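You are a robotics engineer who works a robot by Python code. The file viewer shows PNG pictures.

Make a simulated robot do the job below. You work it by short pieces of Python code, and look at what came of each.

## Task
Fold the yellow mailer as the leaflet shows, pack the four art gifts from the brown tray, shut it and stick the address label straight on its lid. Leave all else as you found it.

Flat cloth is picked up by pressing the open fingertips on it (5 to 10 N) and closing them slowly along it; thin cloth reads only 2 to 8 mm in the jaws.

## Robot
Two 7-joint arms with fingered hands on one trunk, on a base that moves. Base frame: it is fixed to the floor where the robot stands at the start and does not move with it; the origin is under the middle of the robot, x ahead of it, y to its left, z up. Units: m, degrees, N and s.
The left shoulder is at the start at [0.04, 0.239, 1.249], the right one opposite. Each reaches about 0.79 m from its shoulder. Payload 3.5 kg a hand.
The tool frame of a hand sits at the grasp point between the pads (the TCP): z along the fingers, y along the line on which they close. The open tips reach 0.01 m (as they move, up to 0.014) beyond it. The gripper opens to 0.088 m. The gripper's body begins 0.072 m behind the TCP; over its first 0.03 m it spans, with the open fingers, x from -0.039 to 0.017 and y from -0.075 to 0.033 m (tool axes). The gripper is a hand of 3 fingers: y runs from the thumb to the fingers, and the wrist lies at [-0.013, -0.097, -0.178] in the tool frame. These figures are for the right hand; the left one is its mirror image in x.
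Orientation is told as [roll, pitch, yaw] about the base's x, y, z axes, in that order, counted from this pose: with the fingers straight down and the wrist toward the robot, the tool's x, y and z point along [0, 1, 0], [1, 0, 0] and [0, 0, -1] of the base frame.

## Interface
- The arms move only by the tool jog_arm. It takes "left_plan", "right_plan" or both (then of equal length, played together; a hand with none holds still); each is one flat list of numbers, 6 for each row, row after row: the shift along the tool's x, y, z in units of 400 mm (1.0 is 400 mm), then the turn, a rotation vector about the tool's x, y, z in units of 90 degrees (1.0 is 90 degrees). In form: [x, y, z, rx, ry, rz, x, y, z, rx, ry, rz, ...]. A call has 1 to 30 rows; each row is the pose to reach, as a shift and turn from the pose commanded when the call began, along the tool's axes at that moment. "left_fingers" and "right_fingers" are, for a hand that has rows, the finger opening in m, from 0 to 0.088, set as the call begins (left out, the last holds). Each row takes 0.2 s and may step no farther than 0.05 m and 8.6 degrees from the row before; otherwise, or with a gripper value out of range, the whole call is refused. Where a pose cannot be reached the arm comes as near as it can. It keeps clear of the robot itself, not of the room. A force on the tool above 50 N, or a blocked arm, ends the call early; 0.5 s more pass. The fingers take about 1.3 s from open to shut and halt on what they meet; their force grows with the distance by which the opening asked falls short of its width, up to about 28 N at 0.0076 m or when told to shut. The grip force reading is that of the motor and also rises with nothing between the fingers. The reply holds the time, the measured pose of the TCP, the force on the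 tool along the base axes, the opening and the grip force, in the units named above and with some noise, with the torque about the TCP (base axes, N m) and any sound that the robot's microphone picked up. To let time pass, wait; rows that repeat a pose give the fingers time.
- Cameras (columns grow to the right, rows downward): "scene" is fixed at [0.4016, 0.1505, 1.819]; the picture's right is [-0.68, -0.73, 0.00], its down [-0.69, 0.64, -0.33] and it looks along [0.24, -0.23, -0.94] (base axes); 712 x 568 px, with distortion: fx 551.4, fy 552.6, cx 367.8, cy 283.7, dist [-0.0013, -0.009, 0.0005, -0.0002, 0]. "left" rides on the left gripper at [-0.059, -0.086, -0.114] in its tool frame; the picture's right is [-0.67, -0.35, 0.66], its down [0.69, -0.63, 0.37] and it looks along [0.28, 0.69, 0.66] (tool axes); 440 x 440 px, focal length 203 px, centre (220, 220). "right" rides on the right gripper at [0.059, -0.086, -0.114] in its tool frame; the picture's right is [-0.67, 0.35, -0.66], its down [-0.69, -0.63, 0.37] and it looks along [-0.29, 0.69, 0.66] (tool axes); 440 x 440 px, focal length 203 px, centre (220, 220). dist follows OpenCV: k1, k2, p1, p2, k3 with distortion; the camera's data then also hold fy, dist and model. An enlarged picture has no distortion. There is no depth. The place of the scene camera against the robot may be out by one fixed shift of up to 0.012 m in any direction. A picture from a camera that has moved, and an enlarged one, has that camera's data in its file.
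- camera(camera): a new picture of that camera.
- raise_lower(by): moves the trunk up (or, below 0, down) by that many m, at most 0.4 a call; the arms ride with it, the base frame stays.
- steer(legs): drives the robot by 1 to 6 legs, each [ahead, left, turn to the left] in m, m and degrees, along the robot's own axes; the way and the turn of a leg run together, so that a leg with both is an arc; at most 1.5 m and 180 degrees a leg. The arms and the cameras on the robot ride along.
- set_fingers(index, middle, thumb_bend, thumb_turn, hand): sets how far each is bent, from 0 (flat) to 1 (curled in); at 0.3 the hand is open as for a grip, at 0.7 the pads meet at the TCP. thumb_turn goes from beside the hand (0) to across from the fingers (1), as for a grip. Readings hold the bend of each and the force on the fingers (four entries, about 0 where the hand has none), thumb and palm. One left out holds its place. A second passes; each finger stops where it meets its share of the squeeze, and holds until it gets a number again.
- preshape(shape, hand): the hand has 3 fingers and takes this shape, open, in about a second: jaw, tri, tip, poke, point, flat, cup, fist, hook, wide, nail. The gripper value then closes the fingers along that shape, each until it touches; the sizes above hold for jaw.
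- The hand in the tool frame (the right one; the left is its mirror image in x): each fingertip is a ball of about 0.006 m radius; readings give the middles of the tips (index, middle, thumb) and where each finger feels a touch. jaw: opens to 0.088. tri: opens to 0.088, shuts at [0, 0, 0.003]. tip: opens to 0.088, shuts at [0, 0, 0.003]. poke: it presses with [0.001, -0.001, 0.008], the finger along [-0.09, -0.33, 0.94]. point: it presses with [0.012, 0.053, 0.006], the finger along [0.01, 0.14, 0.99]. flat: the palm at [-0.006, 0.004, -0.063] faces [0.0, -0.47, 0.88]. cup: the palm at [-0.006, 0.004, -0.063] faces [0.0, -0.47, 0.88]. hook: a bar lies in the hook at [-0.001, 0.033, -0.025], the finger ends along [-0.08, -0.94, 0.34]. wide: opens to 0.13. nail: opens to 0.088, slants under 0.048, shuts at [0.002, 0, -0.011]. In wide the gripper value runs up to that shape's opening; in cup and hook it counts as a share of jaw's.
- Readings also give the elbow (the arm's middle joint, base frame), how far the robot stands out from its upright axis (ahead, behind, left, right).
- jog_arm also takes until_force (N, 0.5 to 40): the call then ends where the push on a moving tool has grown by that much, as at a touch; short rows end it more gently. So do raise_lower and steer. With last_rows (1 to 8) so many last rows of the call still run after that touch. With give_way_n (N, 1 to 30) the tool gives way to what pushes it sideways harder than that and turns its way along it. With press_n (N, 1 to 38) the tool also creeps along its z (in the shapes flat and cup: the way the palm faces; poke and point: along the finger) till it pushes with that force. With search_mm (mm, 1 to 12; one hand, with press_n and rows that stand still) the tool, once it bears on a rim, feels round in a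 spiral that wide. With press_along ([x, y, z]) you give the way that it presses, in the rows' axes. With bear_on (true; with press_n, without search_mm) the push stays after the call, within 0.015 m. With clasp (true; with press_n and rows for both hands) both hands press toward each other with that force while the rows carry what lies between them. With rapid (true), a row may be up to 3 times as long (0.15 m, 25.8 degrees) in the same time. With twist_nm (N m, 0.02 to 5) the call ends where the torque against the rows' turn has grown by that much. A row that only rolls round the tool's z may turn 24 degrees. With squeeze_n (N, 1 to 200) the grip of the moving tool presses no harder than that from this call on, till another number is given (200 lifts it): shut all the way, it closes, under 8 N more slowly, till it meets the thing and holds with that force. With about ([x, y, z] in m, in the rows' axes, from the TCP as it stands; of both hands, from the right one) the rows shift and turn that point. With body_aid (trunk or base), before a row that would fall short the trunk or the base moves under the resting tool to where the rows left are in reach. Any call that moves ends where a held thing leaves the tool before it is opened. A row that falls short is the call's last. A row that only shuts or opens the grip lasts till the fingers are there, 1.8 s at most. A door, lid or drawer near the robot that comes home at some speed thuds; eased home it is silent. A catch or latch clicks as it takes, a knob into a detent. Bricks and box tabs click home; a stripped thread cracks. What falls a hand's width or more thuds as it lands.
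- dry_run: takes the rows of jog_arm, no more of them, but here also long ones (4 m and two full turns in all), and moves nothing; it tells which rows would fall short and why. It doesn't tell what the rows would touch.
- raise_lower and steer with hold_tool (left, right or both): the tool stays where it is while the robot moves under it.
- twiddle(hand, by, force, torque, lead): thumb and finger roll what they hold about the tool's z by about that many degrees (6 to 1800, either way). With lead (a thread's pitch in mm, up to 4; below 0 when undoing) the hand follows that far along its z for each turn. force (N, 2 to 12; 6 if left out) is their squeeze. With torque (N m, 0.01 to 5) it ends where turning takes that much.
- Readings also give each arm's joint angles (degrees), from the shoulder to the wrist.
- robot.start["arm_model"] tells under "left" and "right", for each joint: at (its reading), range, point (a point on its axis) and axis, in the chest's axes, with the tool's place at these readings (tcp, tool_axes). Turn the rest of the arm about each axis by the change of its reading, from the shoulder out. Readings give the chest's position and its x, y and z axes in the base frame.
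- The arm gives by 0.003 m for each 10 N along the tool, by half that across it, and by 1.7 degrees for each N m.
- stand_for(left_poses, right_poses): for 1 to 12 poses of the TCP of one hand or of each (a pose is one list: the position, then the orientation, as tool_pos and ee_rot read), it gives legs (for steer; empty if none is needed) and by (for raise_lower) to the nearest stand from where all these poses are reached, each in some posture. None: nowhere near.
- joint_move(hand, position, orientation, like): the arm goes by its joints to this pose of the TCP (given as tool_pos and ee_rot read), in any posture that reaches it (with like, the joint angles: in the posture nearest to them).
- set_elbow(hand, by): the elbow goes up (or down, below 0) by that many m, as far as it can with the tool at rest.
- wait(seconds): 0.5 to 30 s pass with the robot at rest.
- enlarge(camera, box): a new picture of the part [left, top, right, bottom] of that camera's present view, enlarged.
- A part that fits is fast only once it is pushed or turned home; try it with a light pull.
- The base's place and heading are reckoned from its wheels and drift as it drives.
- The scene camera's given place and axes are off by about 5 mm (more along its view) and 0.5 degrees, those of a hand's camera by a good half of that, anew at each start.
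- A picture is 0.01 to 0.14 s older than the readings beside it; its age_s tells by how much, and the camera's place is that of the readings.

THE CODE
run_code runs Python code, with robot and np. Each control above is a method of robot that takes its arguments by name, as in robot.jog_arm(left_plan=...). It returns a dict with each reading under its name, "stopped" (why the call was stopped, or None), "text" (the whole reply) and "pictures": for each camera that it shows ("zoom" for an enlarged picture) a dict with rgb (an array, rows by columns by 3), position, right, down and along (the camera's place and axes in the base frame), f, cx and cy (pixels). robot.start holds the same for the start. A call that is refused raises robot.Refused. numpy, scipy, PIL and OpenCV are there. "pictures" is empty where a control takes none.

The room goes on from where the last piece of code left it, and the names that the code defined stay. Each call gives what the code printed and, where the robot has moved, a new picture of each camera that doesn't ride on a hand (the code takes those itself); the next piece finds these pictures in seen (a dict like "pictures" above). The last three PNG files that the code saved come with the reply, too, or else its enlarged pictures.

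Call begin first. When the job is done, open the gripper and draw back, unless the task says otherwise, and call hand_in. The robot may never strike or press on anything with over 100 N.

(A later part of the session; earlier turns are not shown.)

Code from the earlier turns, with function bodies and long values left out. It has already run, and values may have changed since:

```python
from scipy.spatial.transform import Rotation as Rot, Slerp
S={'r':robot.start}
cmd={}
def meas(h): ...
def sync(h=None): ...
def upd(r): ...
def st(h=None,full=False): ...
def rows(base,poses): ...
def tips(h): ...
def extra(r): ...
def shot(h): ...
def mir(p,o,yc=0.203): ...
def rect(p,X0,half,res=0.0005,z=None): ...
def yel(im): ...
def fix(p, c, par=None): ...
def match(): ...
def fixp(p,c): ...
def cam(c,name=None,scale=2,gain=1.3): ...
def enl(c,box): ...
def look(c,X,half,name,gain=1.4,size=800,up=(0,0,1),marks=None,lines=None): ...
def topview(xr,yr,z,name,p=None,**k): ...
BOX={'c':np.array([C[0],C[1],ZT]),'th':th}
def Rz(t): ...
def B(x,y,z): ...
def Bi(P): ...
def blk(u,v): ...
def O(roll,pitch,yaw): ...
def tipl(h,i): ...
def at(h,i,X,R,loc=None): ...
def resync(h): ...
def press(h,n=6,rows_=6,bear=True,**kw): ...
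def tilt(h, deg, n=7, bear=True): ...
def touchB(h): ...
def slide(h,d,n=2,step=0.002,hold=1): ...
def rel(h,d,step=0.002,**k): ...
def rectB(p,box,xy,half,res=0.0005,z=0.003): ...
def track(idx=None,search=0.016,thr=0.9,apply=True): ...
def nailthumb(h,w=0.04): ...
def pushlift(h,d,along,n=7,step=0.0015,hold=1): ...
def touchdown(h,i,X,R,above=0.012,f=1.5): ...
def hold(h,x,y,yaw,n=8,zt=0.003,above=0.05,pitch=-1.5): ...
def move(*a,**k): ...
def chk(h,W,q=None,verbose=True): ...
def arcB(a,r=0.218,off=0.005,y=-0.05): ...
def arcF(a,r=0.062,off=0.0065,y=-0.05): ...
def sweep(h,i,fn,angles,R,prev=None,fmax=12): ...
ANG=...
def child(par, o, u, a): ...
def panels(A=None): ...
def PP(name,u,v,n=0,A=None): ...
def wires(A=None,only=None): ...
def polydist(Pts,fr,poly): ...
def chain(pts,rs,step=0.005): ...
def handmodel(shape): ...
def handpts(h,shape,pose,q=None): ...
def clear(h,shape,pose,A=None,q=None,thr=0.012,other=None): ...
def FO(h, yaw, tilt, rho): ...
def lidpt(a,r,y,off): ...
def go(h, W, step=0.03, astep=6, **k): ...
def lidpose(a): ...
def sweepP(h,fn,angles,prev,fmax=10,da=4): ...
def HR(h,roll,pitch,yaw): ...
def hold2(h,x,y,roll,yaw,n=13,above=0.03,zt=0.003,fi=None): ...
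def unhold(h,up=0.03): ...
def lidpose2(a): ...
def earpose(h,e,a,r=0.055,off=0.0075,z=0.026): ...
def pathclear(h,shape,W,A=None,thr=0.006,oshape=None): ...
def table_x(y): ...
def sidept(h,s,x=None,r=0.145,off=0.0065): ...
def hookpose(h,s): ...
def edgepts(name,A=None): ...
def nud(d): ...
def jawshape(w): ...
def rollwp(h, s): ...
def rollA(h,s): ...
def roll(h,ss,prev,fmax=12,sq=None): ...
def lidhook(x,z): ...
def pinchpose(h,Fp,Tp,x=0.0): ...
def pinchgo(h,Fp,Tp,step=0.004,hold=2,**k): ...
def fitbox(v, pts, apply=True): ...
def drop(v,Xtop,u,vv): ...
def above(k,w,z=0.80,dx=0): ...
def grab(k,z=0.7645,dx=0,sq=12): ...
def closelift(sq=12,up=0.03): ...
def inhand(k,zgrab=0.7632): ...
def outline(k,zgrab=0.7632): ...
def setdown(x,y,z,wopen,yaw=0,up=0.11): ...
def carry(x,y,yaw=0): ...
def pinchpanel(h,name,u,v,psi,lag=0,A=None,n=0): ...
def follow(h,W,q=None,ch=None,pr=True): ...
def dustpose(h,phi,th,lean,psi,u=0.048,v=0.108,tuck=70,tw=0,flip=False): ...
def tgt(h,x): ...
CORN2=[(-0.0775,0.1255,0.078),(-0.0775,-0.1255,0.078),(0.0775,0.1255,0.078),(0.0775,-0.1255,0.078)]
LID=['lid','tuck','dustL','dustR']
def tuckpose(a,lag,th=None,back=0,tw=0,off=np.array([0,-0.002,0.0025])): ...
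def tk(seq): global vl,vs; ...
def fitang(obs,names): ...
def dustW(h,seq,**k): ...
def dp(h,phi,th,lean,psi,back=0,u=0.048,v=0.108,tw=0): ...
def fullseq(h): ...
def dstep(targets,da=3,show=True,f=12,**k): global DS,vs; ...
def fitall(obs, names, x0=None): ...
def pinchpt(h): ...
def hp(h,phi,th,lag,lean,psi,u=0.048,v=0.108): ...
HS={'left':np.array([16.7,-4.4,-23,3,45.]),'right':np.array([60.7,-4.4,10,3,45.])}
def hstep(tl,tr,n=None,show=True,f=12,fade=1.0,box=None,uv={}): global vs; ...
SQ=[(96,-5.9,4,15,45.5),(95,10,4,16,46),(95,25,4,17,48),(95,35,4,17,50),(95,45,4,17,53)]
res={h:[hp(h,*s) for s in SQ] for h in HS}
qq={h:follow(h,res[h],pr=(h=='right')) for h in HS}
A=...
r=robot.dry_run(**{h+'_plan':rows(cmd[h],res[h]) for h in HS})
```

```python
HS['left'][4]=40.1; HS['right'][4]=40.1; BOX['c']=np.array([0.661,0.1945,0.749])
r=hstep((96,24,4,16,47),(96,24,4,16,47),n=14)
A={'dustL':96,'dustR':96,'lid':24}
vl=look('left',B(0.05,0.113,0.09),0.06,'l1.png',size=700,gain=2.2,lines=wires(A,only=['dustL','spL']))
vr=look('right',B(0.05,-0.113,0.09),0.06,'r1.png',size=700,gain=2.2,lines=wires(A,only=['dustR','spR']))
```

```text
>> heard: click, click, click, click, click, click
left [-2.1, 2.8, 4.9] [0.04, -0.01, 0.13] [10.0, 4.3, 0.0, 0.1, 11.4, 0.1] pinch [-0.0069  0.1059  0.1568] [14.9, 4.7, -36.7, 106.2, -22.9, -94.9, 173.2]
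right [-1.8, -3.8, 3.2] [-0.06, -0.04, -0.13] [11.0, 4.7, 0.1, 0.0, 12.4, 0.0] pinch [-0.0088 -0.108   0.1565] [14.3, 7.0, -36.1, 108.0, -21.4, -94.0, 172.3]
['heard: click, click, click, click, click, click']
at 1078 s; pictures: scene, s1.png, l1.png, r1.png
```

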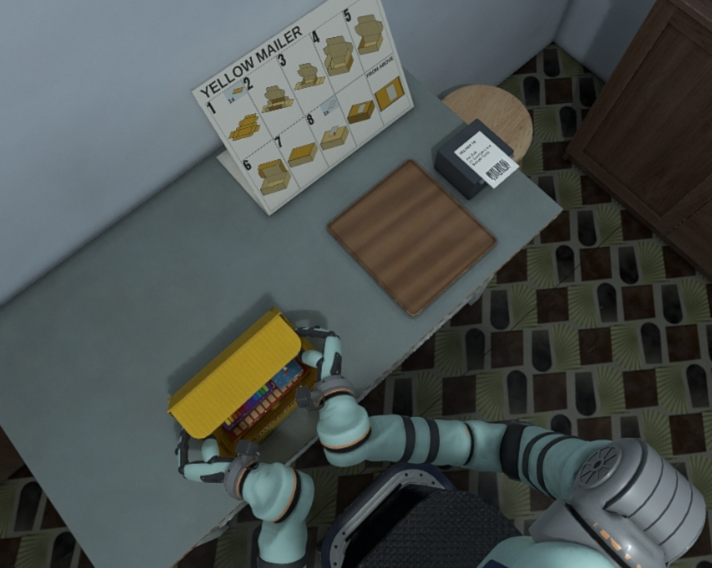

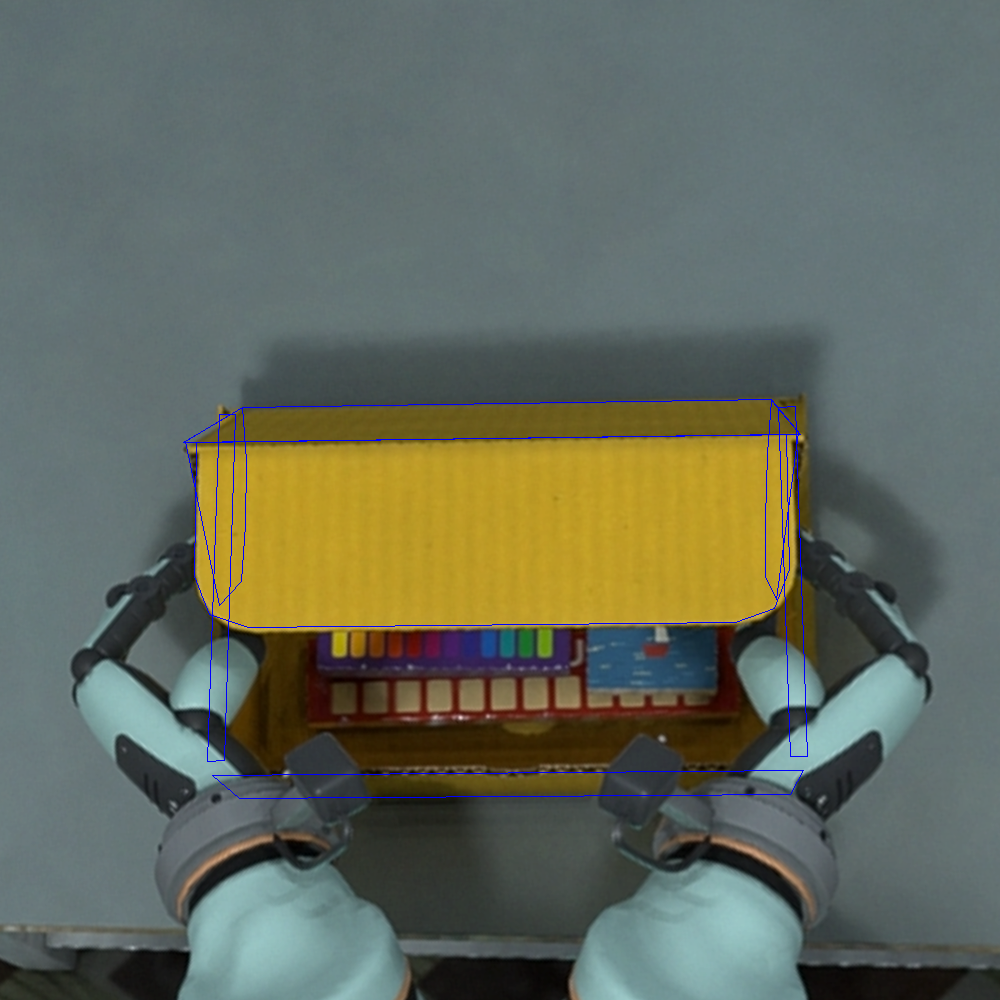

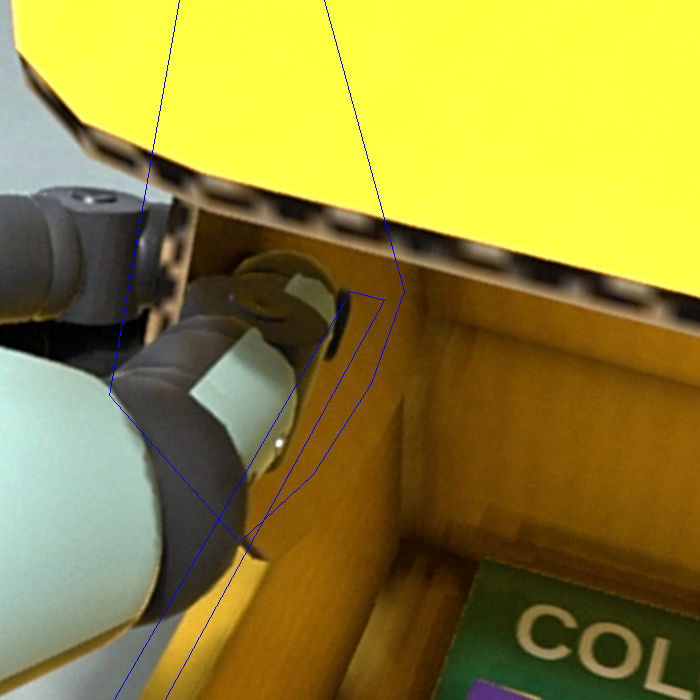

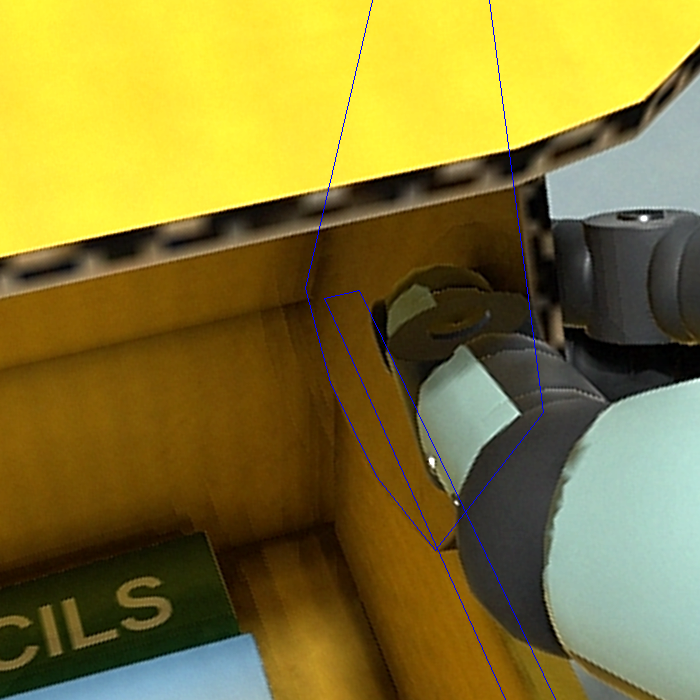

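```python
print(S['r']['text'])
vl=look('left',B(0.0,0.10,0.03),0.09,'l1.png',size=900,gain=2.6)
vr=look('right',B(0.0,-0.10,0.03),0.09,'r1.png',size=900,gain=2.6)
p=cam('left','l0.png',gain=1.6)
```

```text
time: 1078.2
left_tool_pos: [0.6532, 0.3033, 0.9074]
left_ee_rot: [-67.7, 7.0, 77.4]
left_force: [-2.1, 2.8, 4.9]
left_torque: [0.04, -0.01, 0.13]
left_gripper_width: 0.0002
left_gripper_force: 11.9
left_shape: jaw
left_bend: [0.7, 0.71, 0.68, 1.0]
left_finger forces: [10.0, 4.3, 0.0, 0.1, 11.4, 0.1]
left_fingertips: [[-0.0031, 0.0033, 0.0026], [0.0081, 0.0031, 0.0025], [0.0016, -0.0081, 0.0017]]
left_touch: [[-0.003, 0.0001, 0.0035], [0.0083, 0.0002, 0.0041], [0.0017, -0.004, 0.0012]]
left_joint angles: [14.9, 4.7, -36.7, 106.2, -22.9, -94.9, 173.2]
left_elbow: [0.2631, 0.4422, 0.9003]
right_tool_pos: [0.6513, 0.0828, 0.908]
right_ee_rot: [67.7, 7.0, -77.1]
right_force: [-1.8, -3.8, 3.2]
right_torque: [-0.06, -0.04, -0.13]
right_gripper_width: 0.0
right_gripper_force: 11.9
right_shape: jaw
right_bend: [0.71, 0.71, 0.67, 1.0]
right_finger forces: [11.0, 4.7, 0.1, 0.0, 12.4, 0.0]
right_fingertips: [[0.0017, 0.0023, 0.0027], [-0.0101, 0.0034, 0.0045], [-0.0017, -0.0088, 0.002]]
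right_touch: [[0.0018, -0.0008, 0.0047], [-0.0092, -0.0013, 0.0052], [-0.0012, -0.005, 0.0012]]
right_joint angles: [14.3, 7.0, -36.1, 108.0, -21.4, -94.0, 172.3]
right_elbow: [0.2595, -0.0533, 0.9042]
left joints allow a turn about the tool's z of: [360.0, -20.0]
right joints allow a turn about the tool's z of: [20.0, -360.0]
trunk travel left (down, up): [-0.275, 0.18]
robot x, y, heading: [0.1457, 0.2018, -0.2]
stands out: [0.517, 0.263, 0.311, 0.323]
chest position: [0.1472, 0.2008, 1.1983]
chest axes: [[0.9961, -0.0029, -0.0877], [0.0029, 1.0, 0.0001], [0.0877, -0.0004, 0.9961]]
heard: click, click, click, click, click, click
at 1078 s; pictures: l1.png, r1.png, l0.png
```

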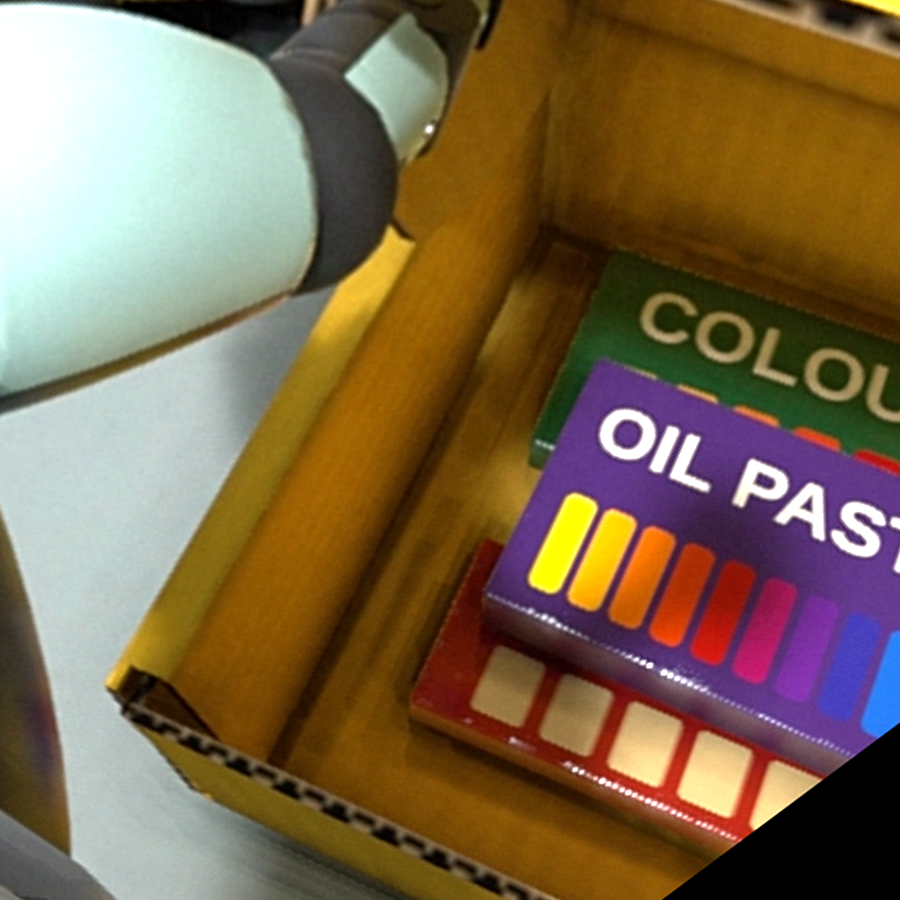

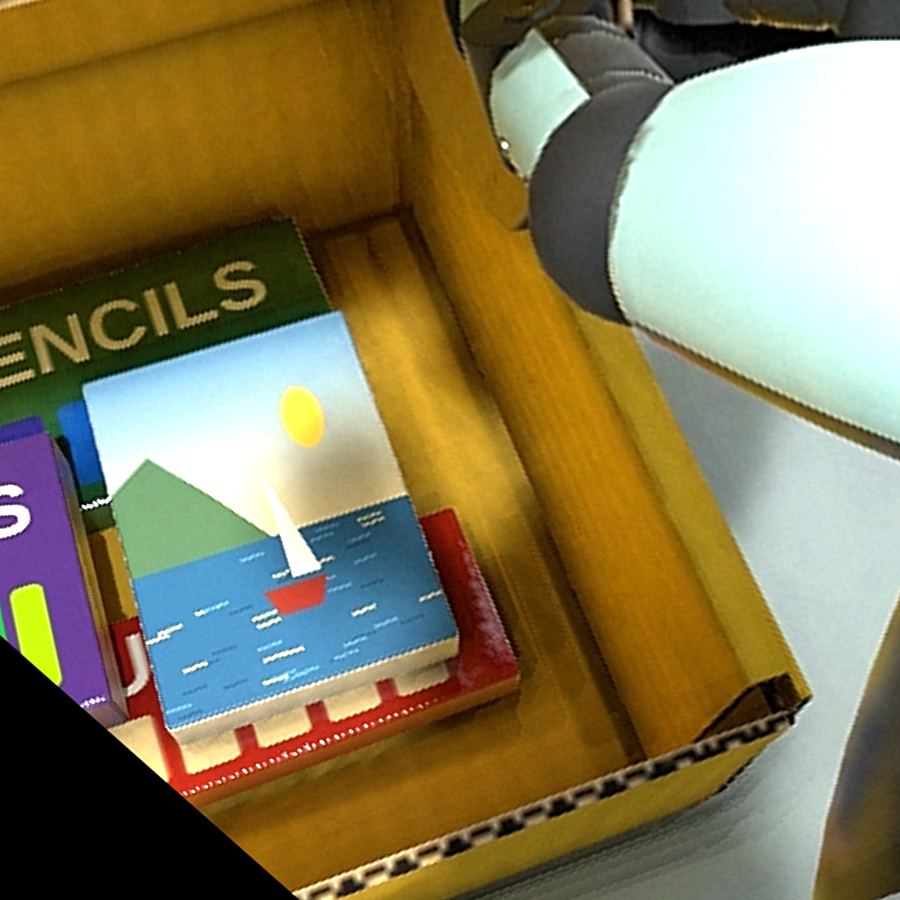

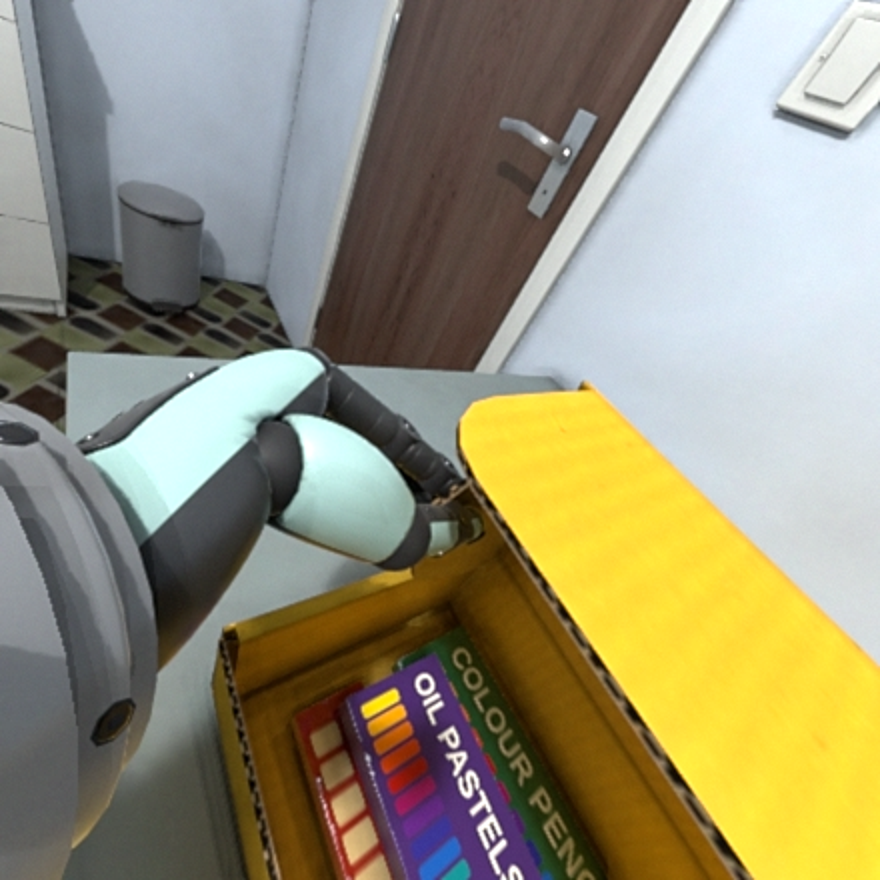

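```python
def fmean(t=1.0):
    r=upd(robot.wait(seconds=t)); 
    Ft=np.array(r['left_force'])+np.array(r['right_force'])
    M=0
    for h in('left','right'):
        d=meas(h)[0]-B(0.0785,0,0.0775); F=np.array(r[h+'_force']); M+=np.cross(d,F)[1]+r[h+'_torque'][1]
    print('L',r['left_force'],r['left_torque'],'R',r['right_force'],r['right_torque'],'lid moment',round(M,3),extra(r)); return r
fmean()
hp.__defaults__=(0.048,0.108)
r=hstep(HS['left'],HS['right'],n=3,show=False)
fmean();
```

```text
L [-1.9, 3.3, 5.3] [0.03, -0.04, 0.14] R [-1.2, -3.3, 2.6] [-0.08, -0.03, -0.13] lid moment 0.368 []
left [-0.4, 2.3, 3.7] [0.0, -0.02, 0.07] [9.9, 3.9, 0.0, 0.0, 11.1, 0.0] pinch [-0.008   0.1075  0.1567] [14.6, 4.8, -36.7, 106.6, -22.9, -95.0, 173.0]
right [-0.3, -2.8, 0.8] [-0.08, -0.02, -0.13] [10.7, 4.4, 0.1, 0.0, 12.3, 0.0] pinch [-0.0093 -0.1079  0.1563] [14.1, 6.7, -36.2, 108.1, -21.9, -94.2, 172.5]
[]
L [1.4, 2.0, 2.5] [0.02, -0.04, 0.06] R [0.1, -2.7, -0.3] [-0.07, -0.02, -0.11] lid moment 0.255 []
at 1081 s; pictures: scene
```

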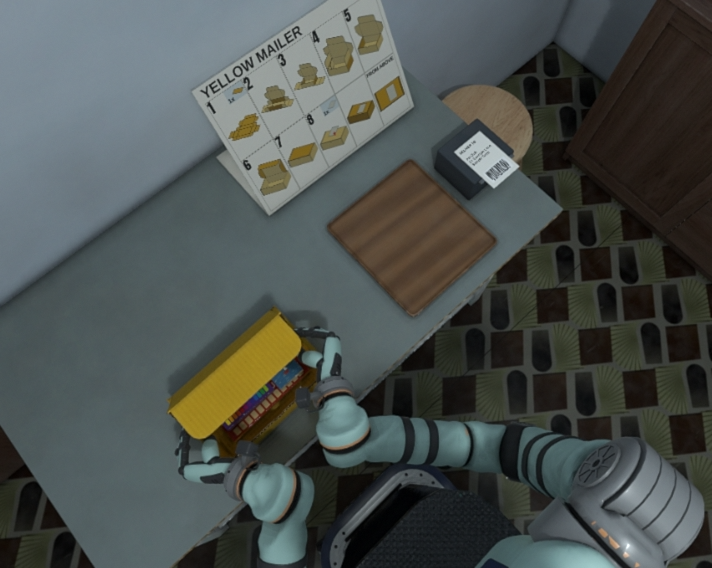

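```python
r=hstep((95,35,4,17,52),(95,35,4,17,52),n=7); fmean()
for s in[(93,46,4,19,56),(93,46,4,19,59),(93,46,0,21,59),(93,46,8,16,59),(93,43,4,19,56)]:
    res={h:[hp(h,*s)] for h in HS}
    t=robot.dry_run(**{h+'_plan':rows(cmd[h],res[h]) for h in HS})['text']
    A={'dustL':s[0],'dustR':s[0],'lid':s[1]}
    print(s,t[:150].replace('\n',' '),[c for c in clear('right','shut',res['right'][0],A,thr=0.02) if c[2] not in('dustR',)])
A={'dustL':95,'dustR':95,'lid':35}
vl=look('left',B(0.03,0.113,0.08),0.06,'l1.png',size=700,gain=2.2)
vr=look('right',B(0.03,-0.113,0.08),0.06,'r1.png',size=700,gain=2.2)
```

```text
left [1.1, 2.9, 4.1] [0.0, -0.05, 0.12] [10.7, 3.6, 0.0, 0.1, 11.2, 0.0] pinch [-0.0222  0.1081  0.1385] [6.5, 2.3, -35.2, 104.5, -40.0, -78.6, 173.0]
right [0.0, -3.5, 0.5] [-0.06, -0.05, -0.16] [11.9, 4.4, 0.0, 0.1, 12.6, 0.1] pinch [-0.022  -0.11    0.1381] [6.7, 5.3, -35.5, 106.1, -37.4, -79.0, 172.9]
[]
L [0.6, 3.0, 4.2] [0.02, -0.08, 0.15] R [-0.6, -2.2, 0.2] [-0.03, -0.06, -0.14] lid moment 0.31 []
(93, 46, 4, 19, 56) every row is in reach left fingertips at the last pose, as now bent (base frame): [[0.634, 0.307, 0.869], [0.631, 0.309, 0.858], [0.627, 0.298, 0.866] [(8, 'thumb', 'tuck')]
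(93, 46, 4, 19, 59) every row is in reach left fingertips at the last pose, as now bent (base frame): [[0.634, 0.307, 0.869], [0.63, 0.309, 0.858], [0.627, 0.298, 0.866]] [(5, 'thumb', 'tuck')]
(93, 46, 0, 21, 59) every row is in reach left fingertips at the last pose, as now bent (base frame): [[0.634, 0.308, 0.869], [0.63, 0.308, 0.857], [0.627, 0.298, 0.867]] [(5, 'thumb', 'tuck')]
(93, 46, 8, 16, 59) every row is in reach left fingertips at the last pose, as now bent (base frame): [[0.634, 0.307, 0.869], [0.63, 0.309, 0.858], [0.627, 0.298, 0.866]] [(5, 'thumb', 'tuck')]
(93, 43, 4, 19, 56) every row is in reach left fingertips at the last pose, as now bent (base frame): [[0.636, 0.307, 0.875], [0.633, 0.309, 0.863], [0.63, 0.298, 0.872]] [(8, 'thumb', 'tuck')]
at 1084 s; pictures: scene, s1.png, l1.png, r1.png
```

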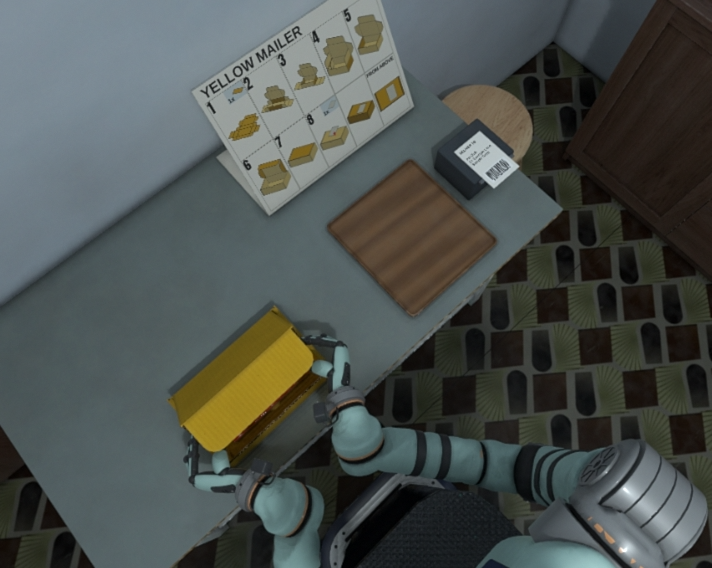

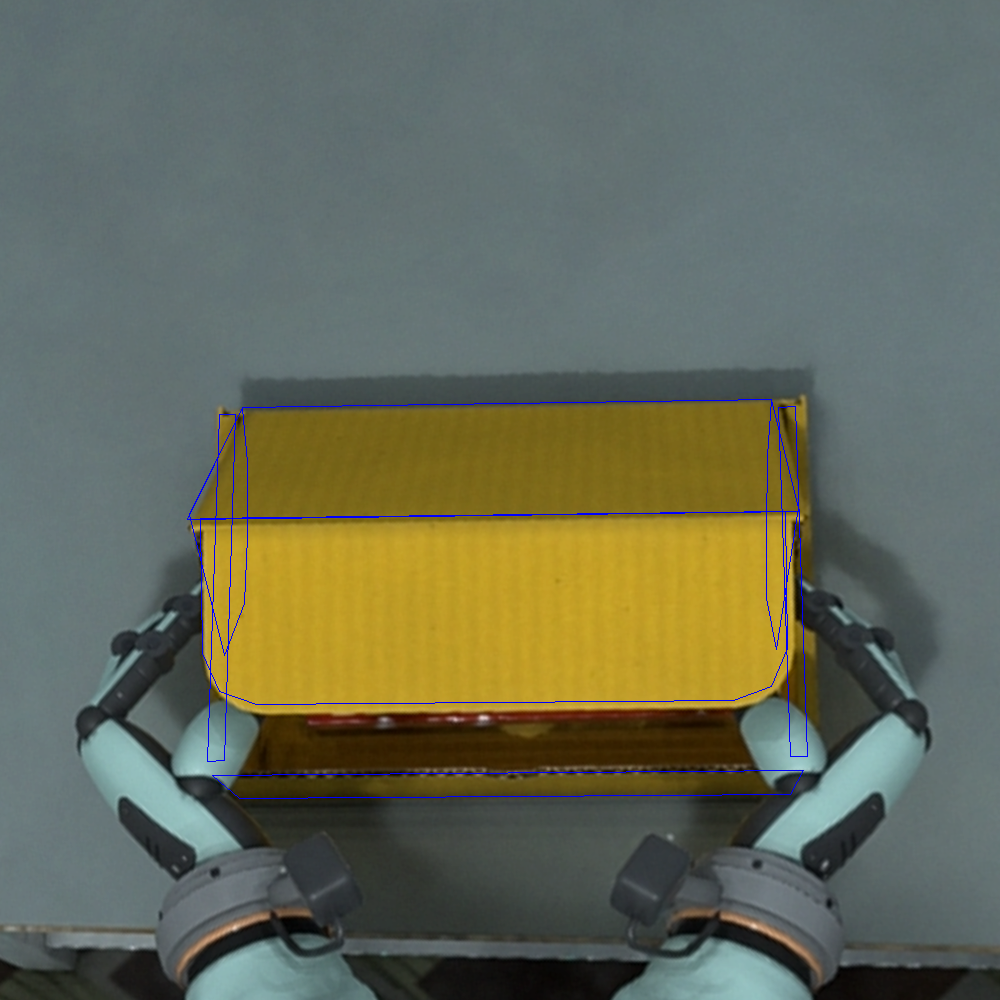

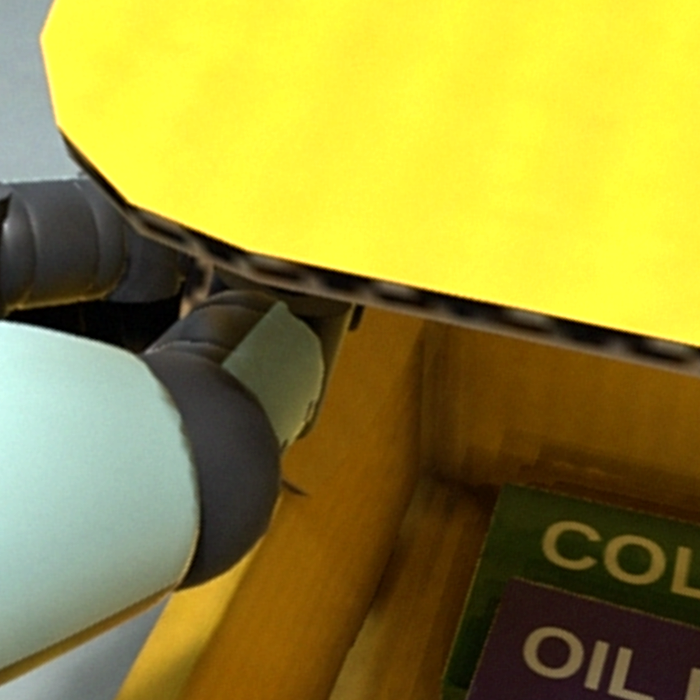

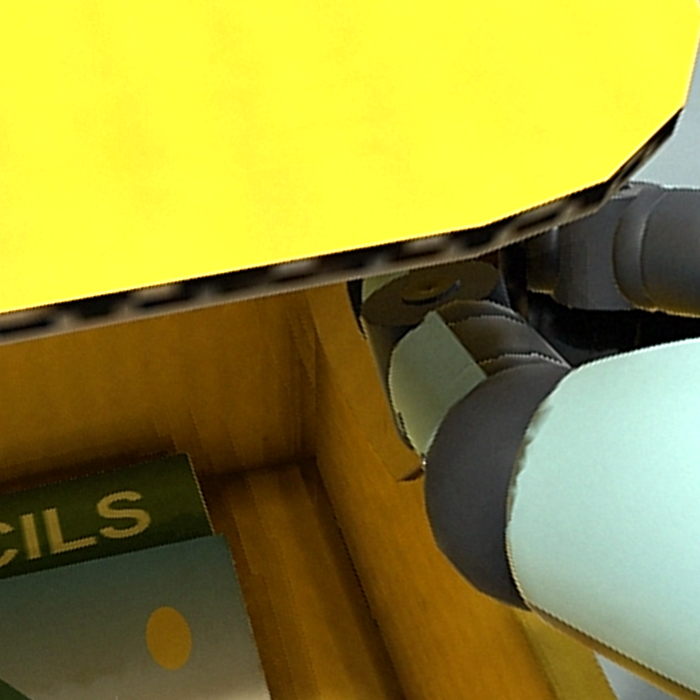

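```python
r=hstep((93,46,4,19,56),(93,46,4,19,56),n=7); fmean()
vl=look('left',B(0.02,0.10,0.07),0.06,'l1.png',size=700,gain=2.2)
vr=look('right',B(0.02,-0.10,0.07),0.06,'r1.png',size=700,gain=2.2)
for h in HS: print(touchB(h),S['r'][h+'_fingertips'])
```

```text
left [0.6, 3.2, 3.9] [0.05, -0.12, 0.16] [12.3, 4.0, 0.0, 0.0, 12.8, 0.0] pinch [-0.0324  0.1086  0.1186] [-4.1, -6.7, -26.2, 100.1, -67.1, -50.8, 172.3]
right [0.7, -3.4, -1.0] [-0.03, -0.07, -0.24] [12.1, 4.4, 0.1, 0.0, 12.7, 0.0] pinch [-0.0324 -0.1117  0.116 ] [-3.4, -3.0, -27.3, 101.2, -63.7, -52.8, 172.8]
[]
L [-1.0, 3.4, 5.4] [0.0, -0.14, 0.15] R [0.1, -3.4, 0.3] [-0.03, -0.07, -0.23] lid moment 0.391 []
[array([-0.0288,  0.1109,  0.1218]), array([-0.0306,  0.1113,  0.1125]), array([-0.0354,  0.108 ,  0.1195])] [[-0.0016, 0.004, 0.0046], [0.0094, 0.0036, 0.003], [0.0025, -0.0081, 0.0021]]
[array([-0.0295, -0.1134,  0.1211]), array([-0.0304, -0.1133,  0.1082]), array([-0.0367, -0.1105,  0.1176])] [[0.0009, 0.0034, 0.0033], [-0.0101, 0.0034, 0.0045], [-0.002, -0.0086, 0.0025]]
at 1087 s; pictures: scene, s1.png, l1.png, r1.png
```

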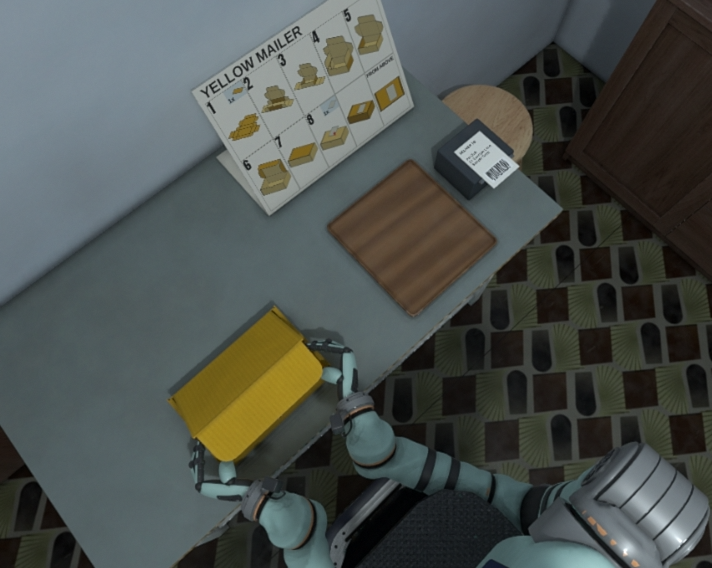

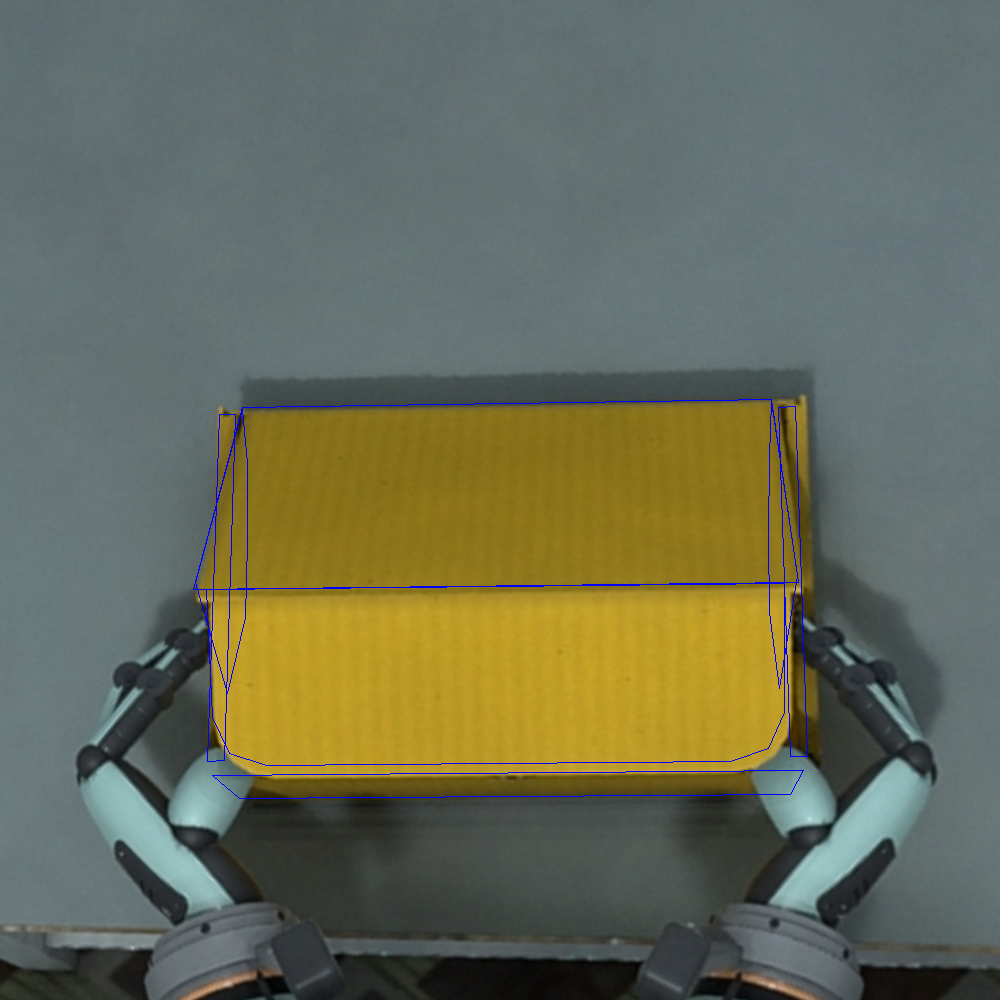

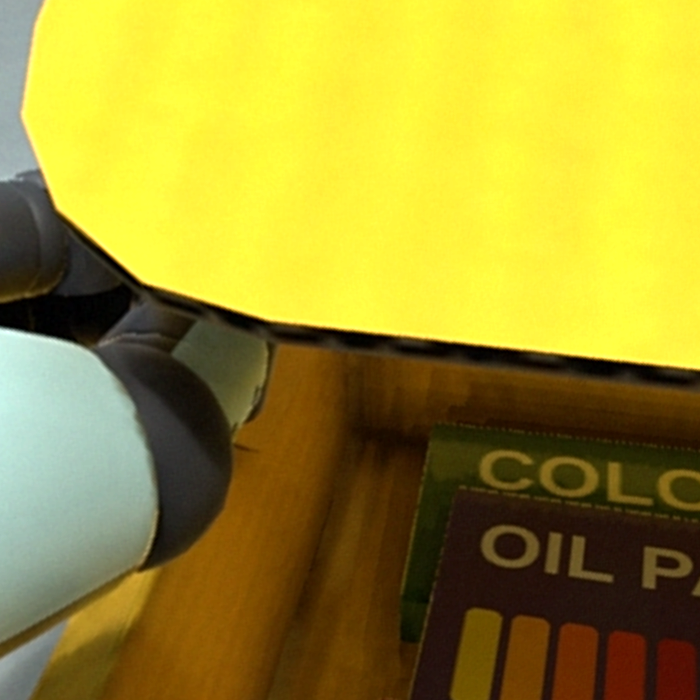

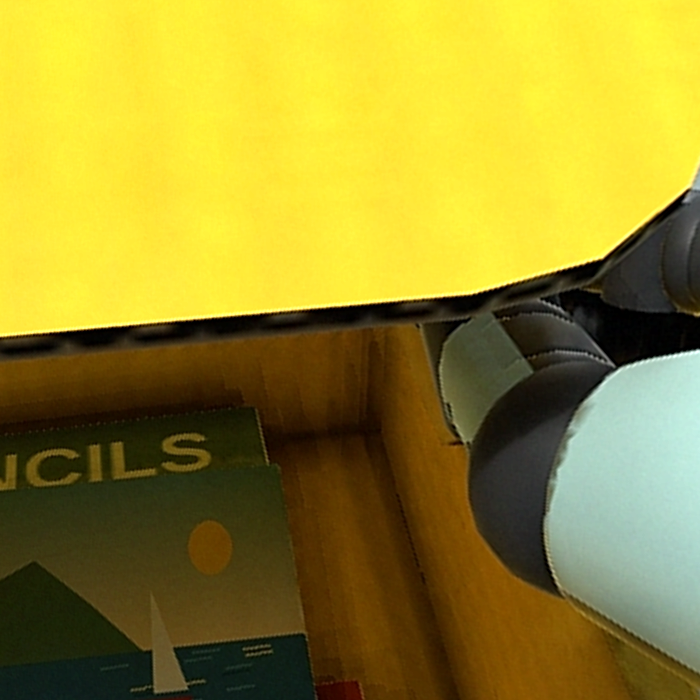

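```python
r=hstep((89,46,3,17,56),(89,46,3,17,56),n=4,show=False); fmean()
ANG.update({'lid':49,'dustL':88.5,'dustR':88.5})
def release(h):
    s=1 if h=='left' else -1
    r=upd(robot.jog_arm(**{h+'_plan':[0.]*6*4,h+'_fingers':0.012})); print(extra(r)); st(h,True); fmean(0.5)
    p,R=cmd[h]; d=Rz(BOX['th'])@np.array([-1,0,0.05])
    W=[(p+0.036*d,R),(p+0.045*d+Rz(BOX['th'])@np.array([0,s*0.06,0]),R)]
    print(pathclear(h,'j10',W,thr=0.006))
    return W
W=release('right')
```

```text
left [1.3, 1.6, 3.4] [0.01, -0.05, 0.12] [11.2, 2.9, 0.0, 0.1, 11.6, 0.0] pinch [-0.0318  0.1105  0.1191] [-3.4, -4.9, -27.1, 100.0, -67.0, -52.3, 172.3]
right [-0.3, -2.2, -1.4] [-0.05, -0.07, -0.09] [10.7, 3.7, 0.0, 0.1, 11.7, 0.0] pinch [-0.0327 -0.1145  0.1166] [-3.3, -2.3, -27.4, 101.3, -64.5, -53.0, 171.8]
[]
L [0.6, 3.1, 3.4] [-0.02, -0.05, 0.09] R [-1.2, -1.7, -1.5] [-0.01, -0.08, -0.09] lid moment 0.056 []
[]
right pos [0.6269 0.0763 0.8698] rot [79.0, 0.3, -70.5] F [0.8, 0.5, -0.2] w 0.0126 gf 0.1 ff [0.1, 0.1, 0.0, 0.0, 0.0, 0.0]
    joints [-3.3, -2.2, -27.4, 101.4, -64.2, -52.8, 171.5] elbow [0.1677, -0.018, 0.8959] tips [[0.0055, 0.0116, 0.0037], [-0.0107, 0.0112, 0.0044], [-0.0013, -0.0134, 0.0019]]
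L [1.1, 1.3, 1.8] [0.01, -0.08, 0.16] R [-0.1, 0.6, -1.0] [-0.02, 0.01, 0.02] lid moment 0.06 []
{(0, 'thumb', 'tuck'): 1, (0, 'thumb', 'dustR'): 2, (0, 'index', 'dustR'): 4, (0, 'middle', 'dustR'): 5}
at 1092 s; pictures: scene
```

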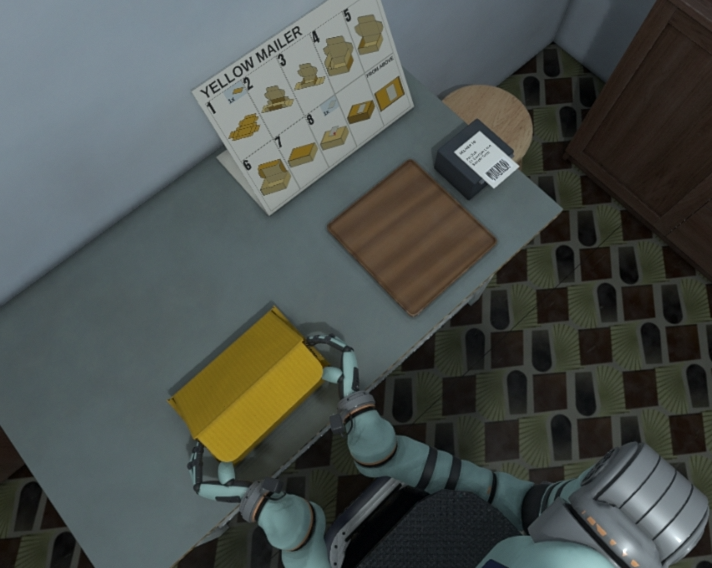

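```python
p,R=cmd['right']
R1=Rz(np.radians(4))@R; R2=Rz(np.radians(25))@R
W=[(p+np.array([-0.034,0,-0.006]),R1),(p+np.array([-0.042,-0.06,-0.004]),R2)]
print(pathclear('right','j10',W,thr=0.006))
go('right',W,step=0.006,astep=3,until_force=4); st('right',True); fmean(0.5)
vs=look('scene',B(0.02,0,0.13),0.2,'s1.png',size=1000,lines=wires(only=LID+['front','spL','spR']))
vr=look('right',B(-0.01,-0.10,0.11),0.1,'r1.png',size=800,gain=1.8,lines=wires(only=LID+['front','spR']))
```

```text
{(0, 'thumb', 'dustR'): 2, (0, 'thumb', 'tuck'): 3, (0, 'index', 'dustR'): 4, (0, 'middle', 'dustR'): 4}
right pos [0.587  0.0182 0.8639] rot [79.1, 0.0, -45.7] F [-0.5, 0.1, 0.1] w 0.0126 gf 0.1 ff [0.0, 0.0, 0.0, 0.1, 0.1, 0.0]
    joints [-11.0, 22.1, -21.1, 112.3, -44.5, -21.1, 154.3] elbow [0.1255, -0.1453, 0.9181] tips [[0.0055, 0.0116, 0.0037], [-0.0107, 0.0112, 0.0044], [-0.0013, -0.0134, 0.0019]]
L [0.8, 1.2, 1.0] [0.0, -0.07, 0.1] R [0.4, 0.5, 0.0] [-0.03, 0.01, 0.01] lid moment 0.1 []
at 1097 s; pictures: scene, s1.png, r1.png
```

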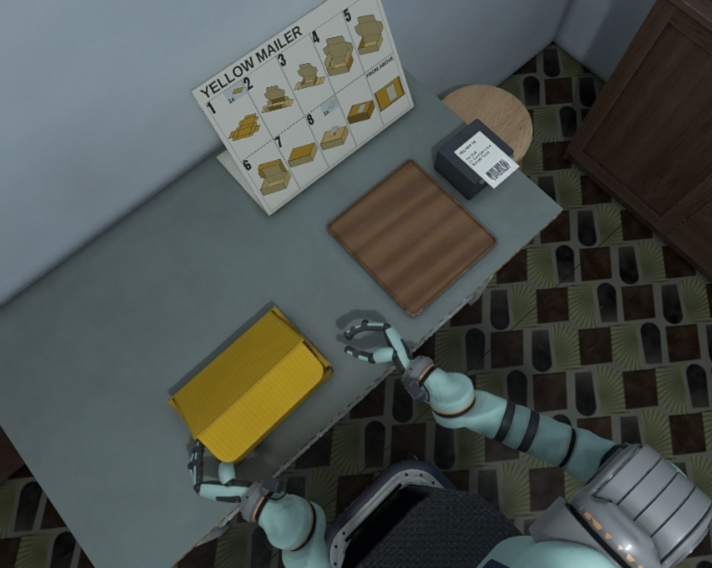

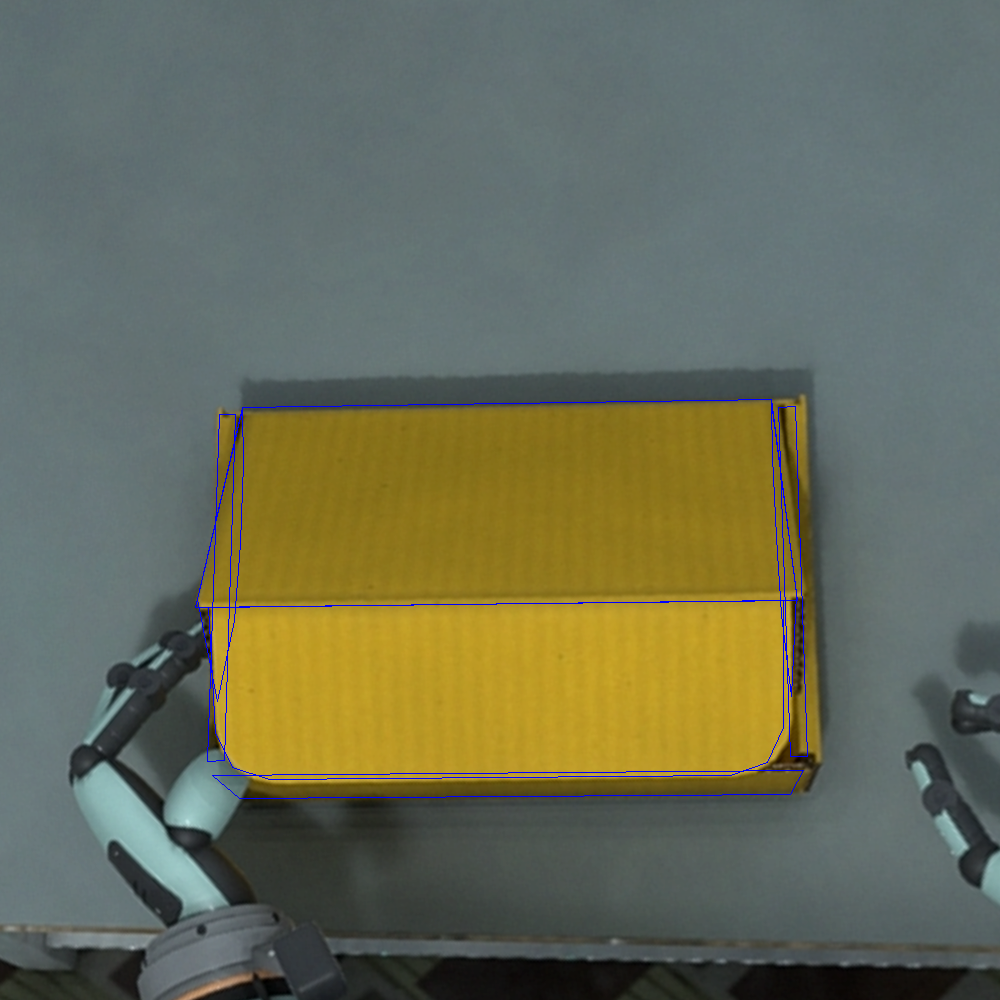

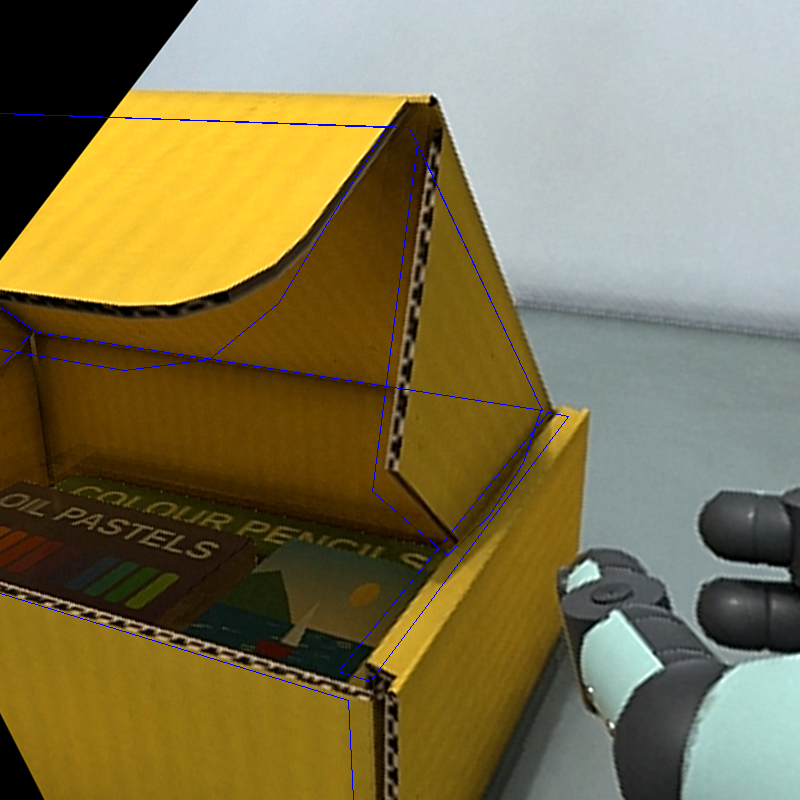

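```python
ob=[(vr,('lid',.151,-.113,-0.0012),(433,98)),(vr,('dustR',.066,.122,0),(392,468)),(vr,('dustR',.066,.065,0),(456,541)),(vr,CORN2[1],(397,692)),(vr,CORN2[3],(588,410)),
    (vr,('tuck',.069,-.088,0),(150,312)),(vs,CORN2[2],(219,409)),(vs,CORN2[3],(805,397)),(vs,CORN2[1],(820,762)),(vs,('lid',.151,.113,0),(199,604)),(vs,('lid',.151,-.113,0),(803,597)),(vs,('tuck',.069,0,0),(505,779))]
bx,A=fitall(ob,['lid','tuck','dustR'],[47,67,88])
BOX.update(bx); ANG.update(A); ANG['dustL']=ANG['dustR']
r=upd(robot.preshape(shape='poke',hand='right')); sync('right'); st('right',True)
def lidtip(th,v=0.08,y=-0.02,n=0.0075,roll=12,pitch=0,yaw=70):
    return at('right',0,PP('lid',v,y,-n,{'lid':th}),HR('right',roll,pitch,yaw))
print(HR('right',12,0,70)[:,2])
for roll in(-20,0,20): print(roll,clear('right','poke',lidtip(ANG['lid'],roll=roll),thr=0.015))
```

```text
box [0.6609 0.1918 0.5423] {'lid': 47.5, 'tuck': 67.2, 'dustR': 88.9} res [-0.1  1.7 -0.7  1.1  0.2  1.6 -0.3  0.7 -1.3  1.9 -2.5  0.6 -0.5  1.4  0.1  0.7  0.9 -1.1  1.1 -1.2  0.9 -3.1  0.7 -1.6]
right pos [0.5869 0.0183 0.8639] rot [79.1, 0.0, -45.7] F [0.0, 0.1, -0.5] w 0.0 gf 0.1 ff [0.0, 0.1, 0.0, 0.0, 0.0, 0.0]
    joints [-11.0, 22.1, -21.1, 112.4, -44.5, -21.1, 154.3] elbow [0.1255, -0.1453, 0.9181] tips [[0.0011, 0.0048, 0.0048], [-0.0076, -0.0021, -0.0356], [0.0097, 0.0012, -0.0308]]
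[-0.2079 -0.002  -0.9781]
-20 [(-2, 'index', 'lid'), (-2, 'thumb', 'lid'), (7, 'thumb', 'tuck')]
0 [(0, 'index', 'lid'), (9, 'thumb', 'lid')]
20 [(1, 'index', 'lid')]
at 1099 s; pictures: scene
```

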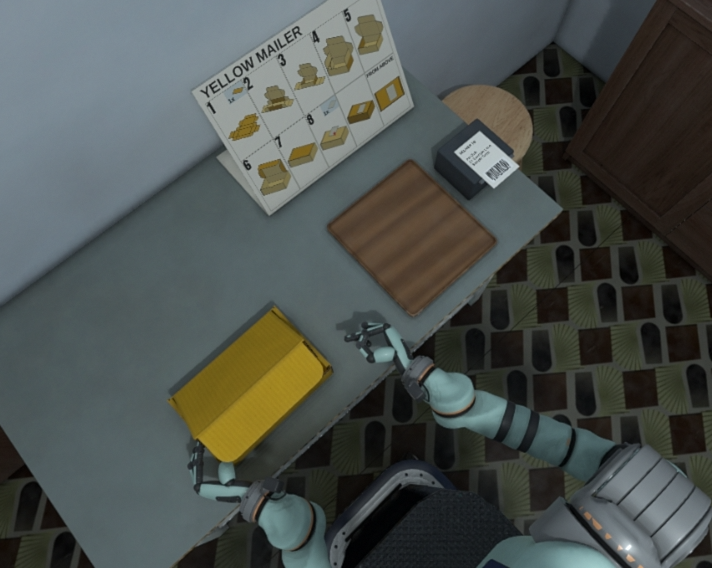

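```python
lidtip.__defaults__=(0.08,-0.02,0.0075,8,0,65)
P=lidtip(ANG['lid'],n=0.035)
W=[(B(-0.06,-0.23,0.17),O(55,-10,-20)),(B(-0.02,-0.22,0.22),O(15,-10,25)),(B(0.03,-0.12,0.21),P[1]),P]
follow('right',W); print(pathclear('right','poke',W,thr=0.015,oshape='shut'))
go('right',W); sync('right'); st('right',True); fmean(0.5)
print(Bi(tips('right')[0]),Bi(PP('lid',0.08,-0.02,-0.035)))
```

```text
[ 0.603 -0.039  0.919] [  7.  68. -32. 119.  -0. -21. 130.] 0.0 0.0 margin 25
[ 0.643 -0.028  0.969] [  85.   82. -101.  112.   81.  -14.   39.] 0.0 0.0 margin 32
[0.692 0.072 0.959] [ 83.  53. -83.  79. 132. -57. -16.] 0.0 0.0 margin 32
[0.705 0.167 0.912] [ 85.  35. -90.  67. 131. -49. -16.] 0.0 0.0 margin 33
{}
right pos [0.7033 0.1676 0.9106] rot [7.4, 3.3, 66.2] F [-0.6, -1.0, 0.4] w 0.0 gf 0.0 ff [0.1, 0.0, 0.0, 0.0, 0.0, 0.0]
    joints [106.2, 28.6, -130.1, 68.6, -9.4, 33.3, 108.7] elbow [0.5057, -0.0531, 1.2677] tips [[0.0024, 0.0008, 0.0032], [-0.0073, -0.0027, -0.0394], [0.0052, -0.0035, -0.0353]]
L [-0.5, 1.0, 1.0] [0.03, -0.04, 0.12] R [1.0, 0.6, 0.0] [0.0, 0.04, 0.0] lid moment 0.176 []
[ 0.0396 -0.0229  0.1591] [ 0.044  -0.02    0.1577]
at 1105 s; pictures: scene
```

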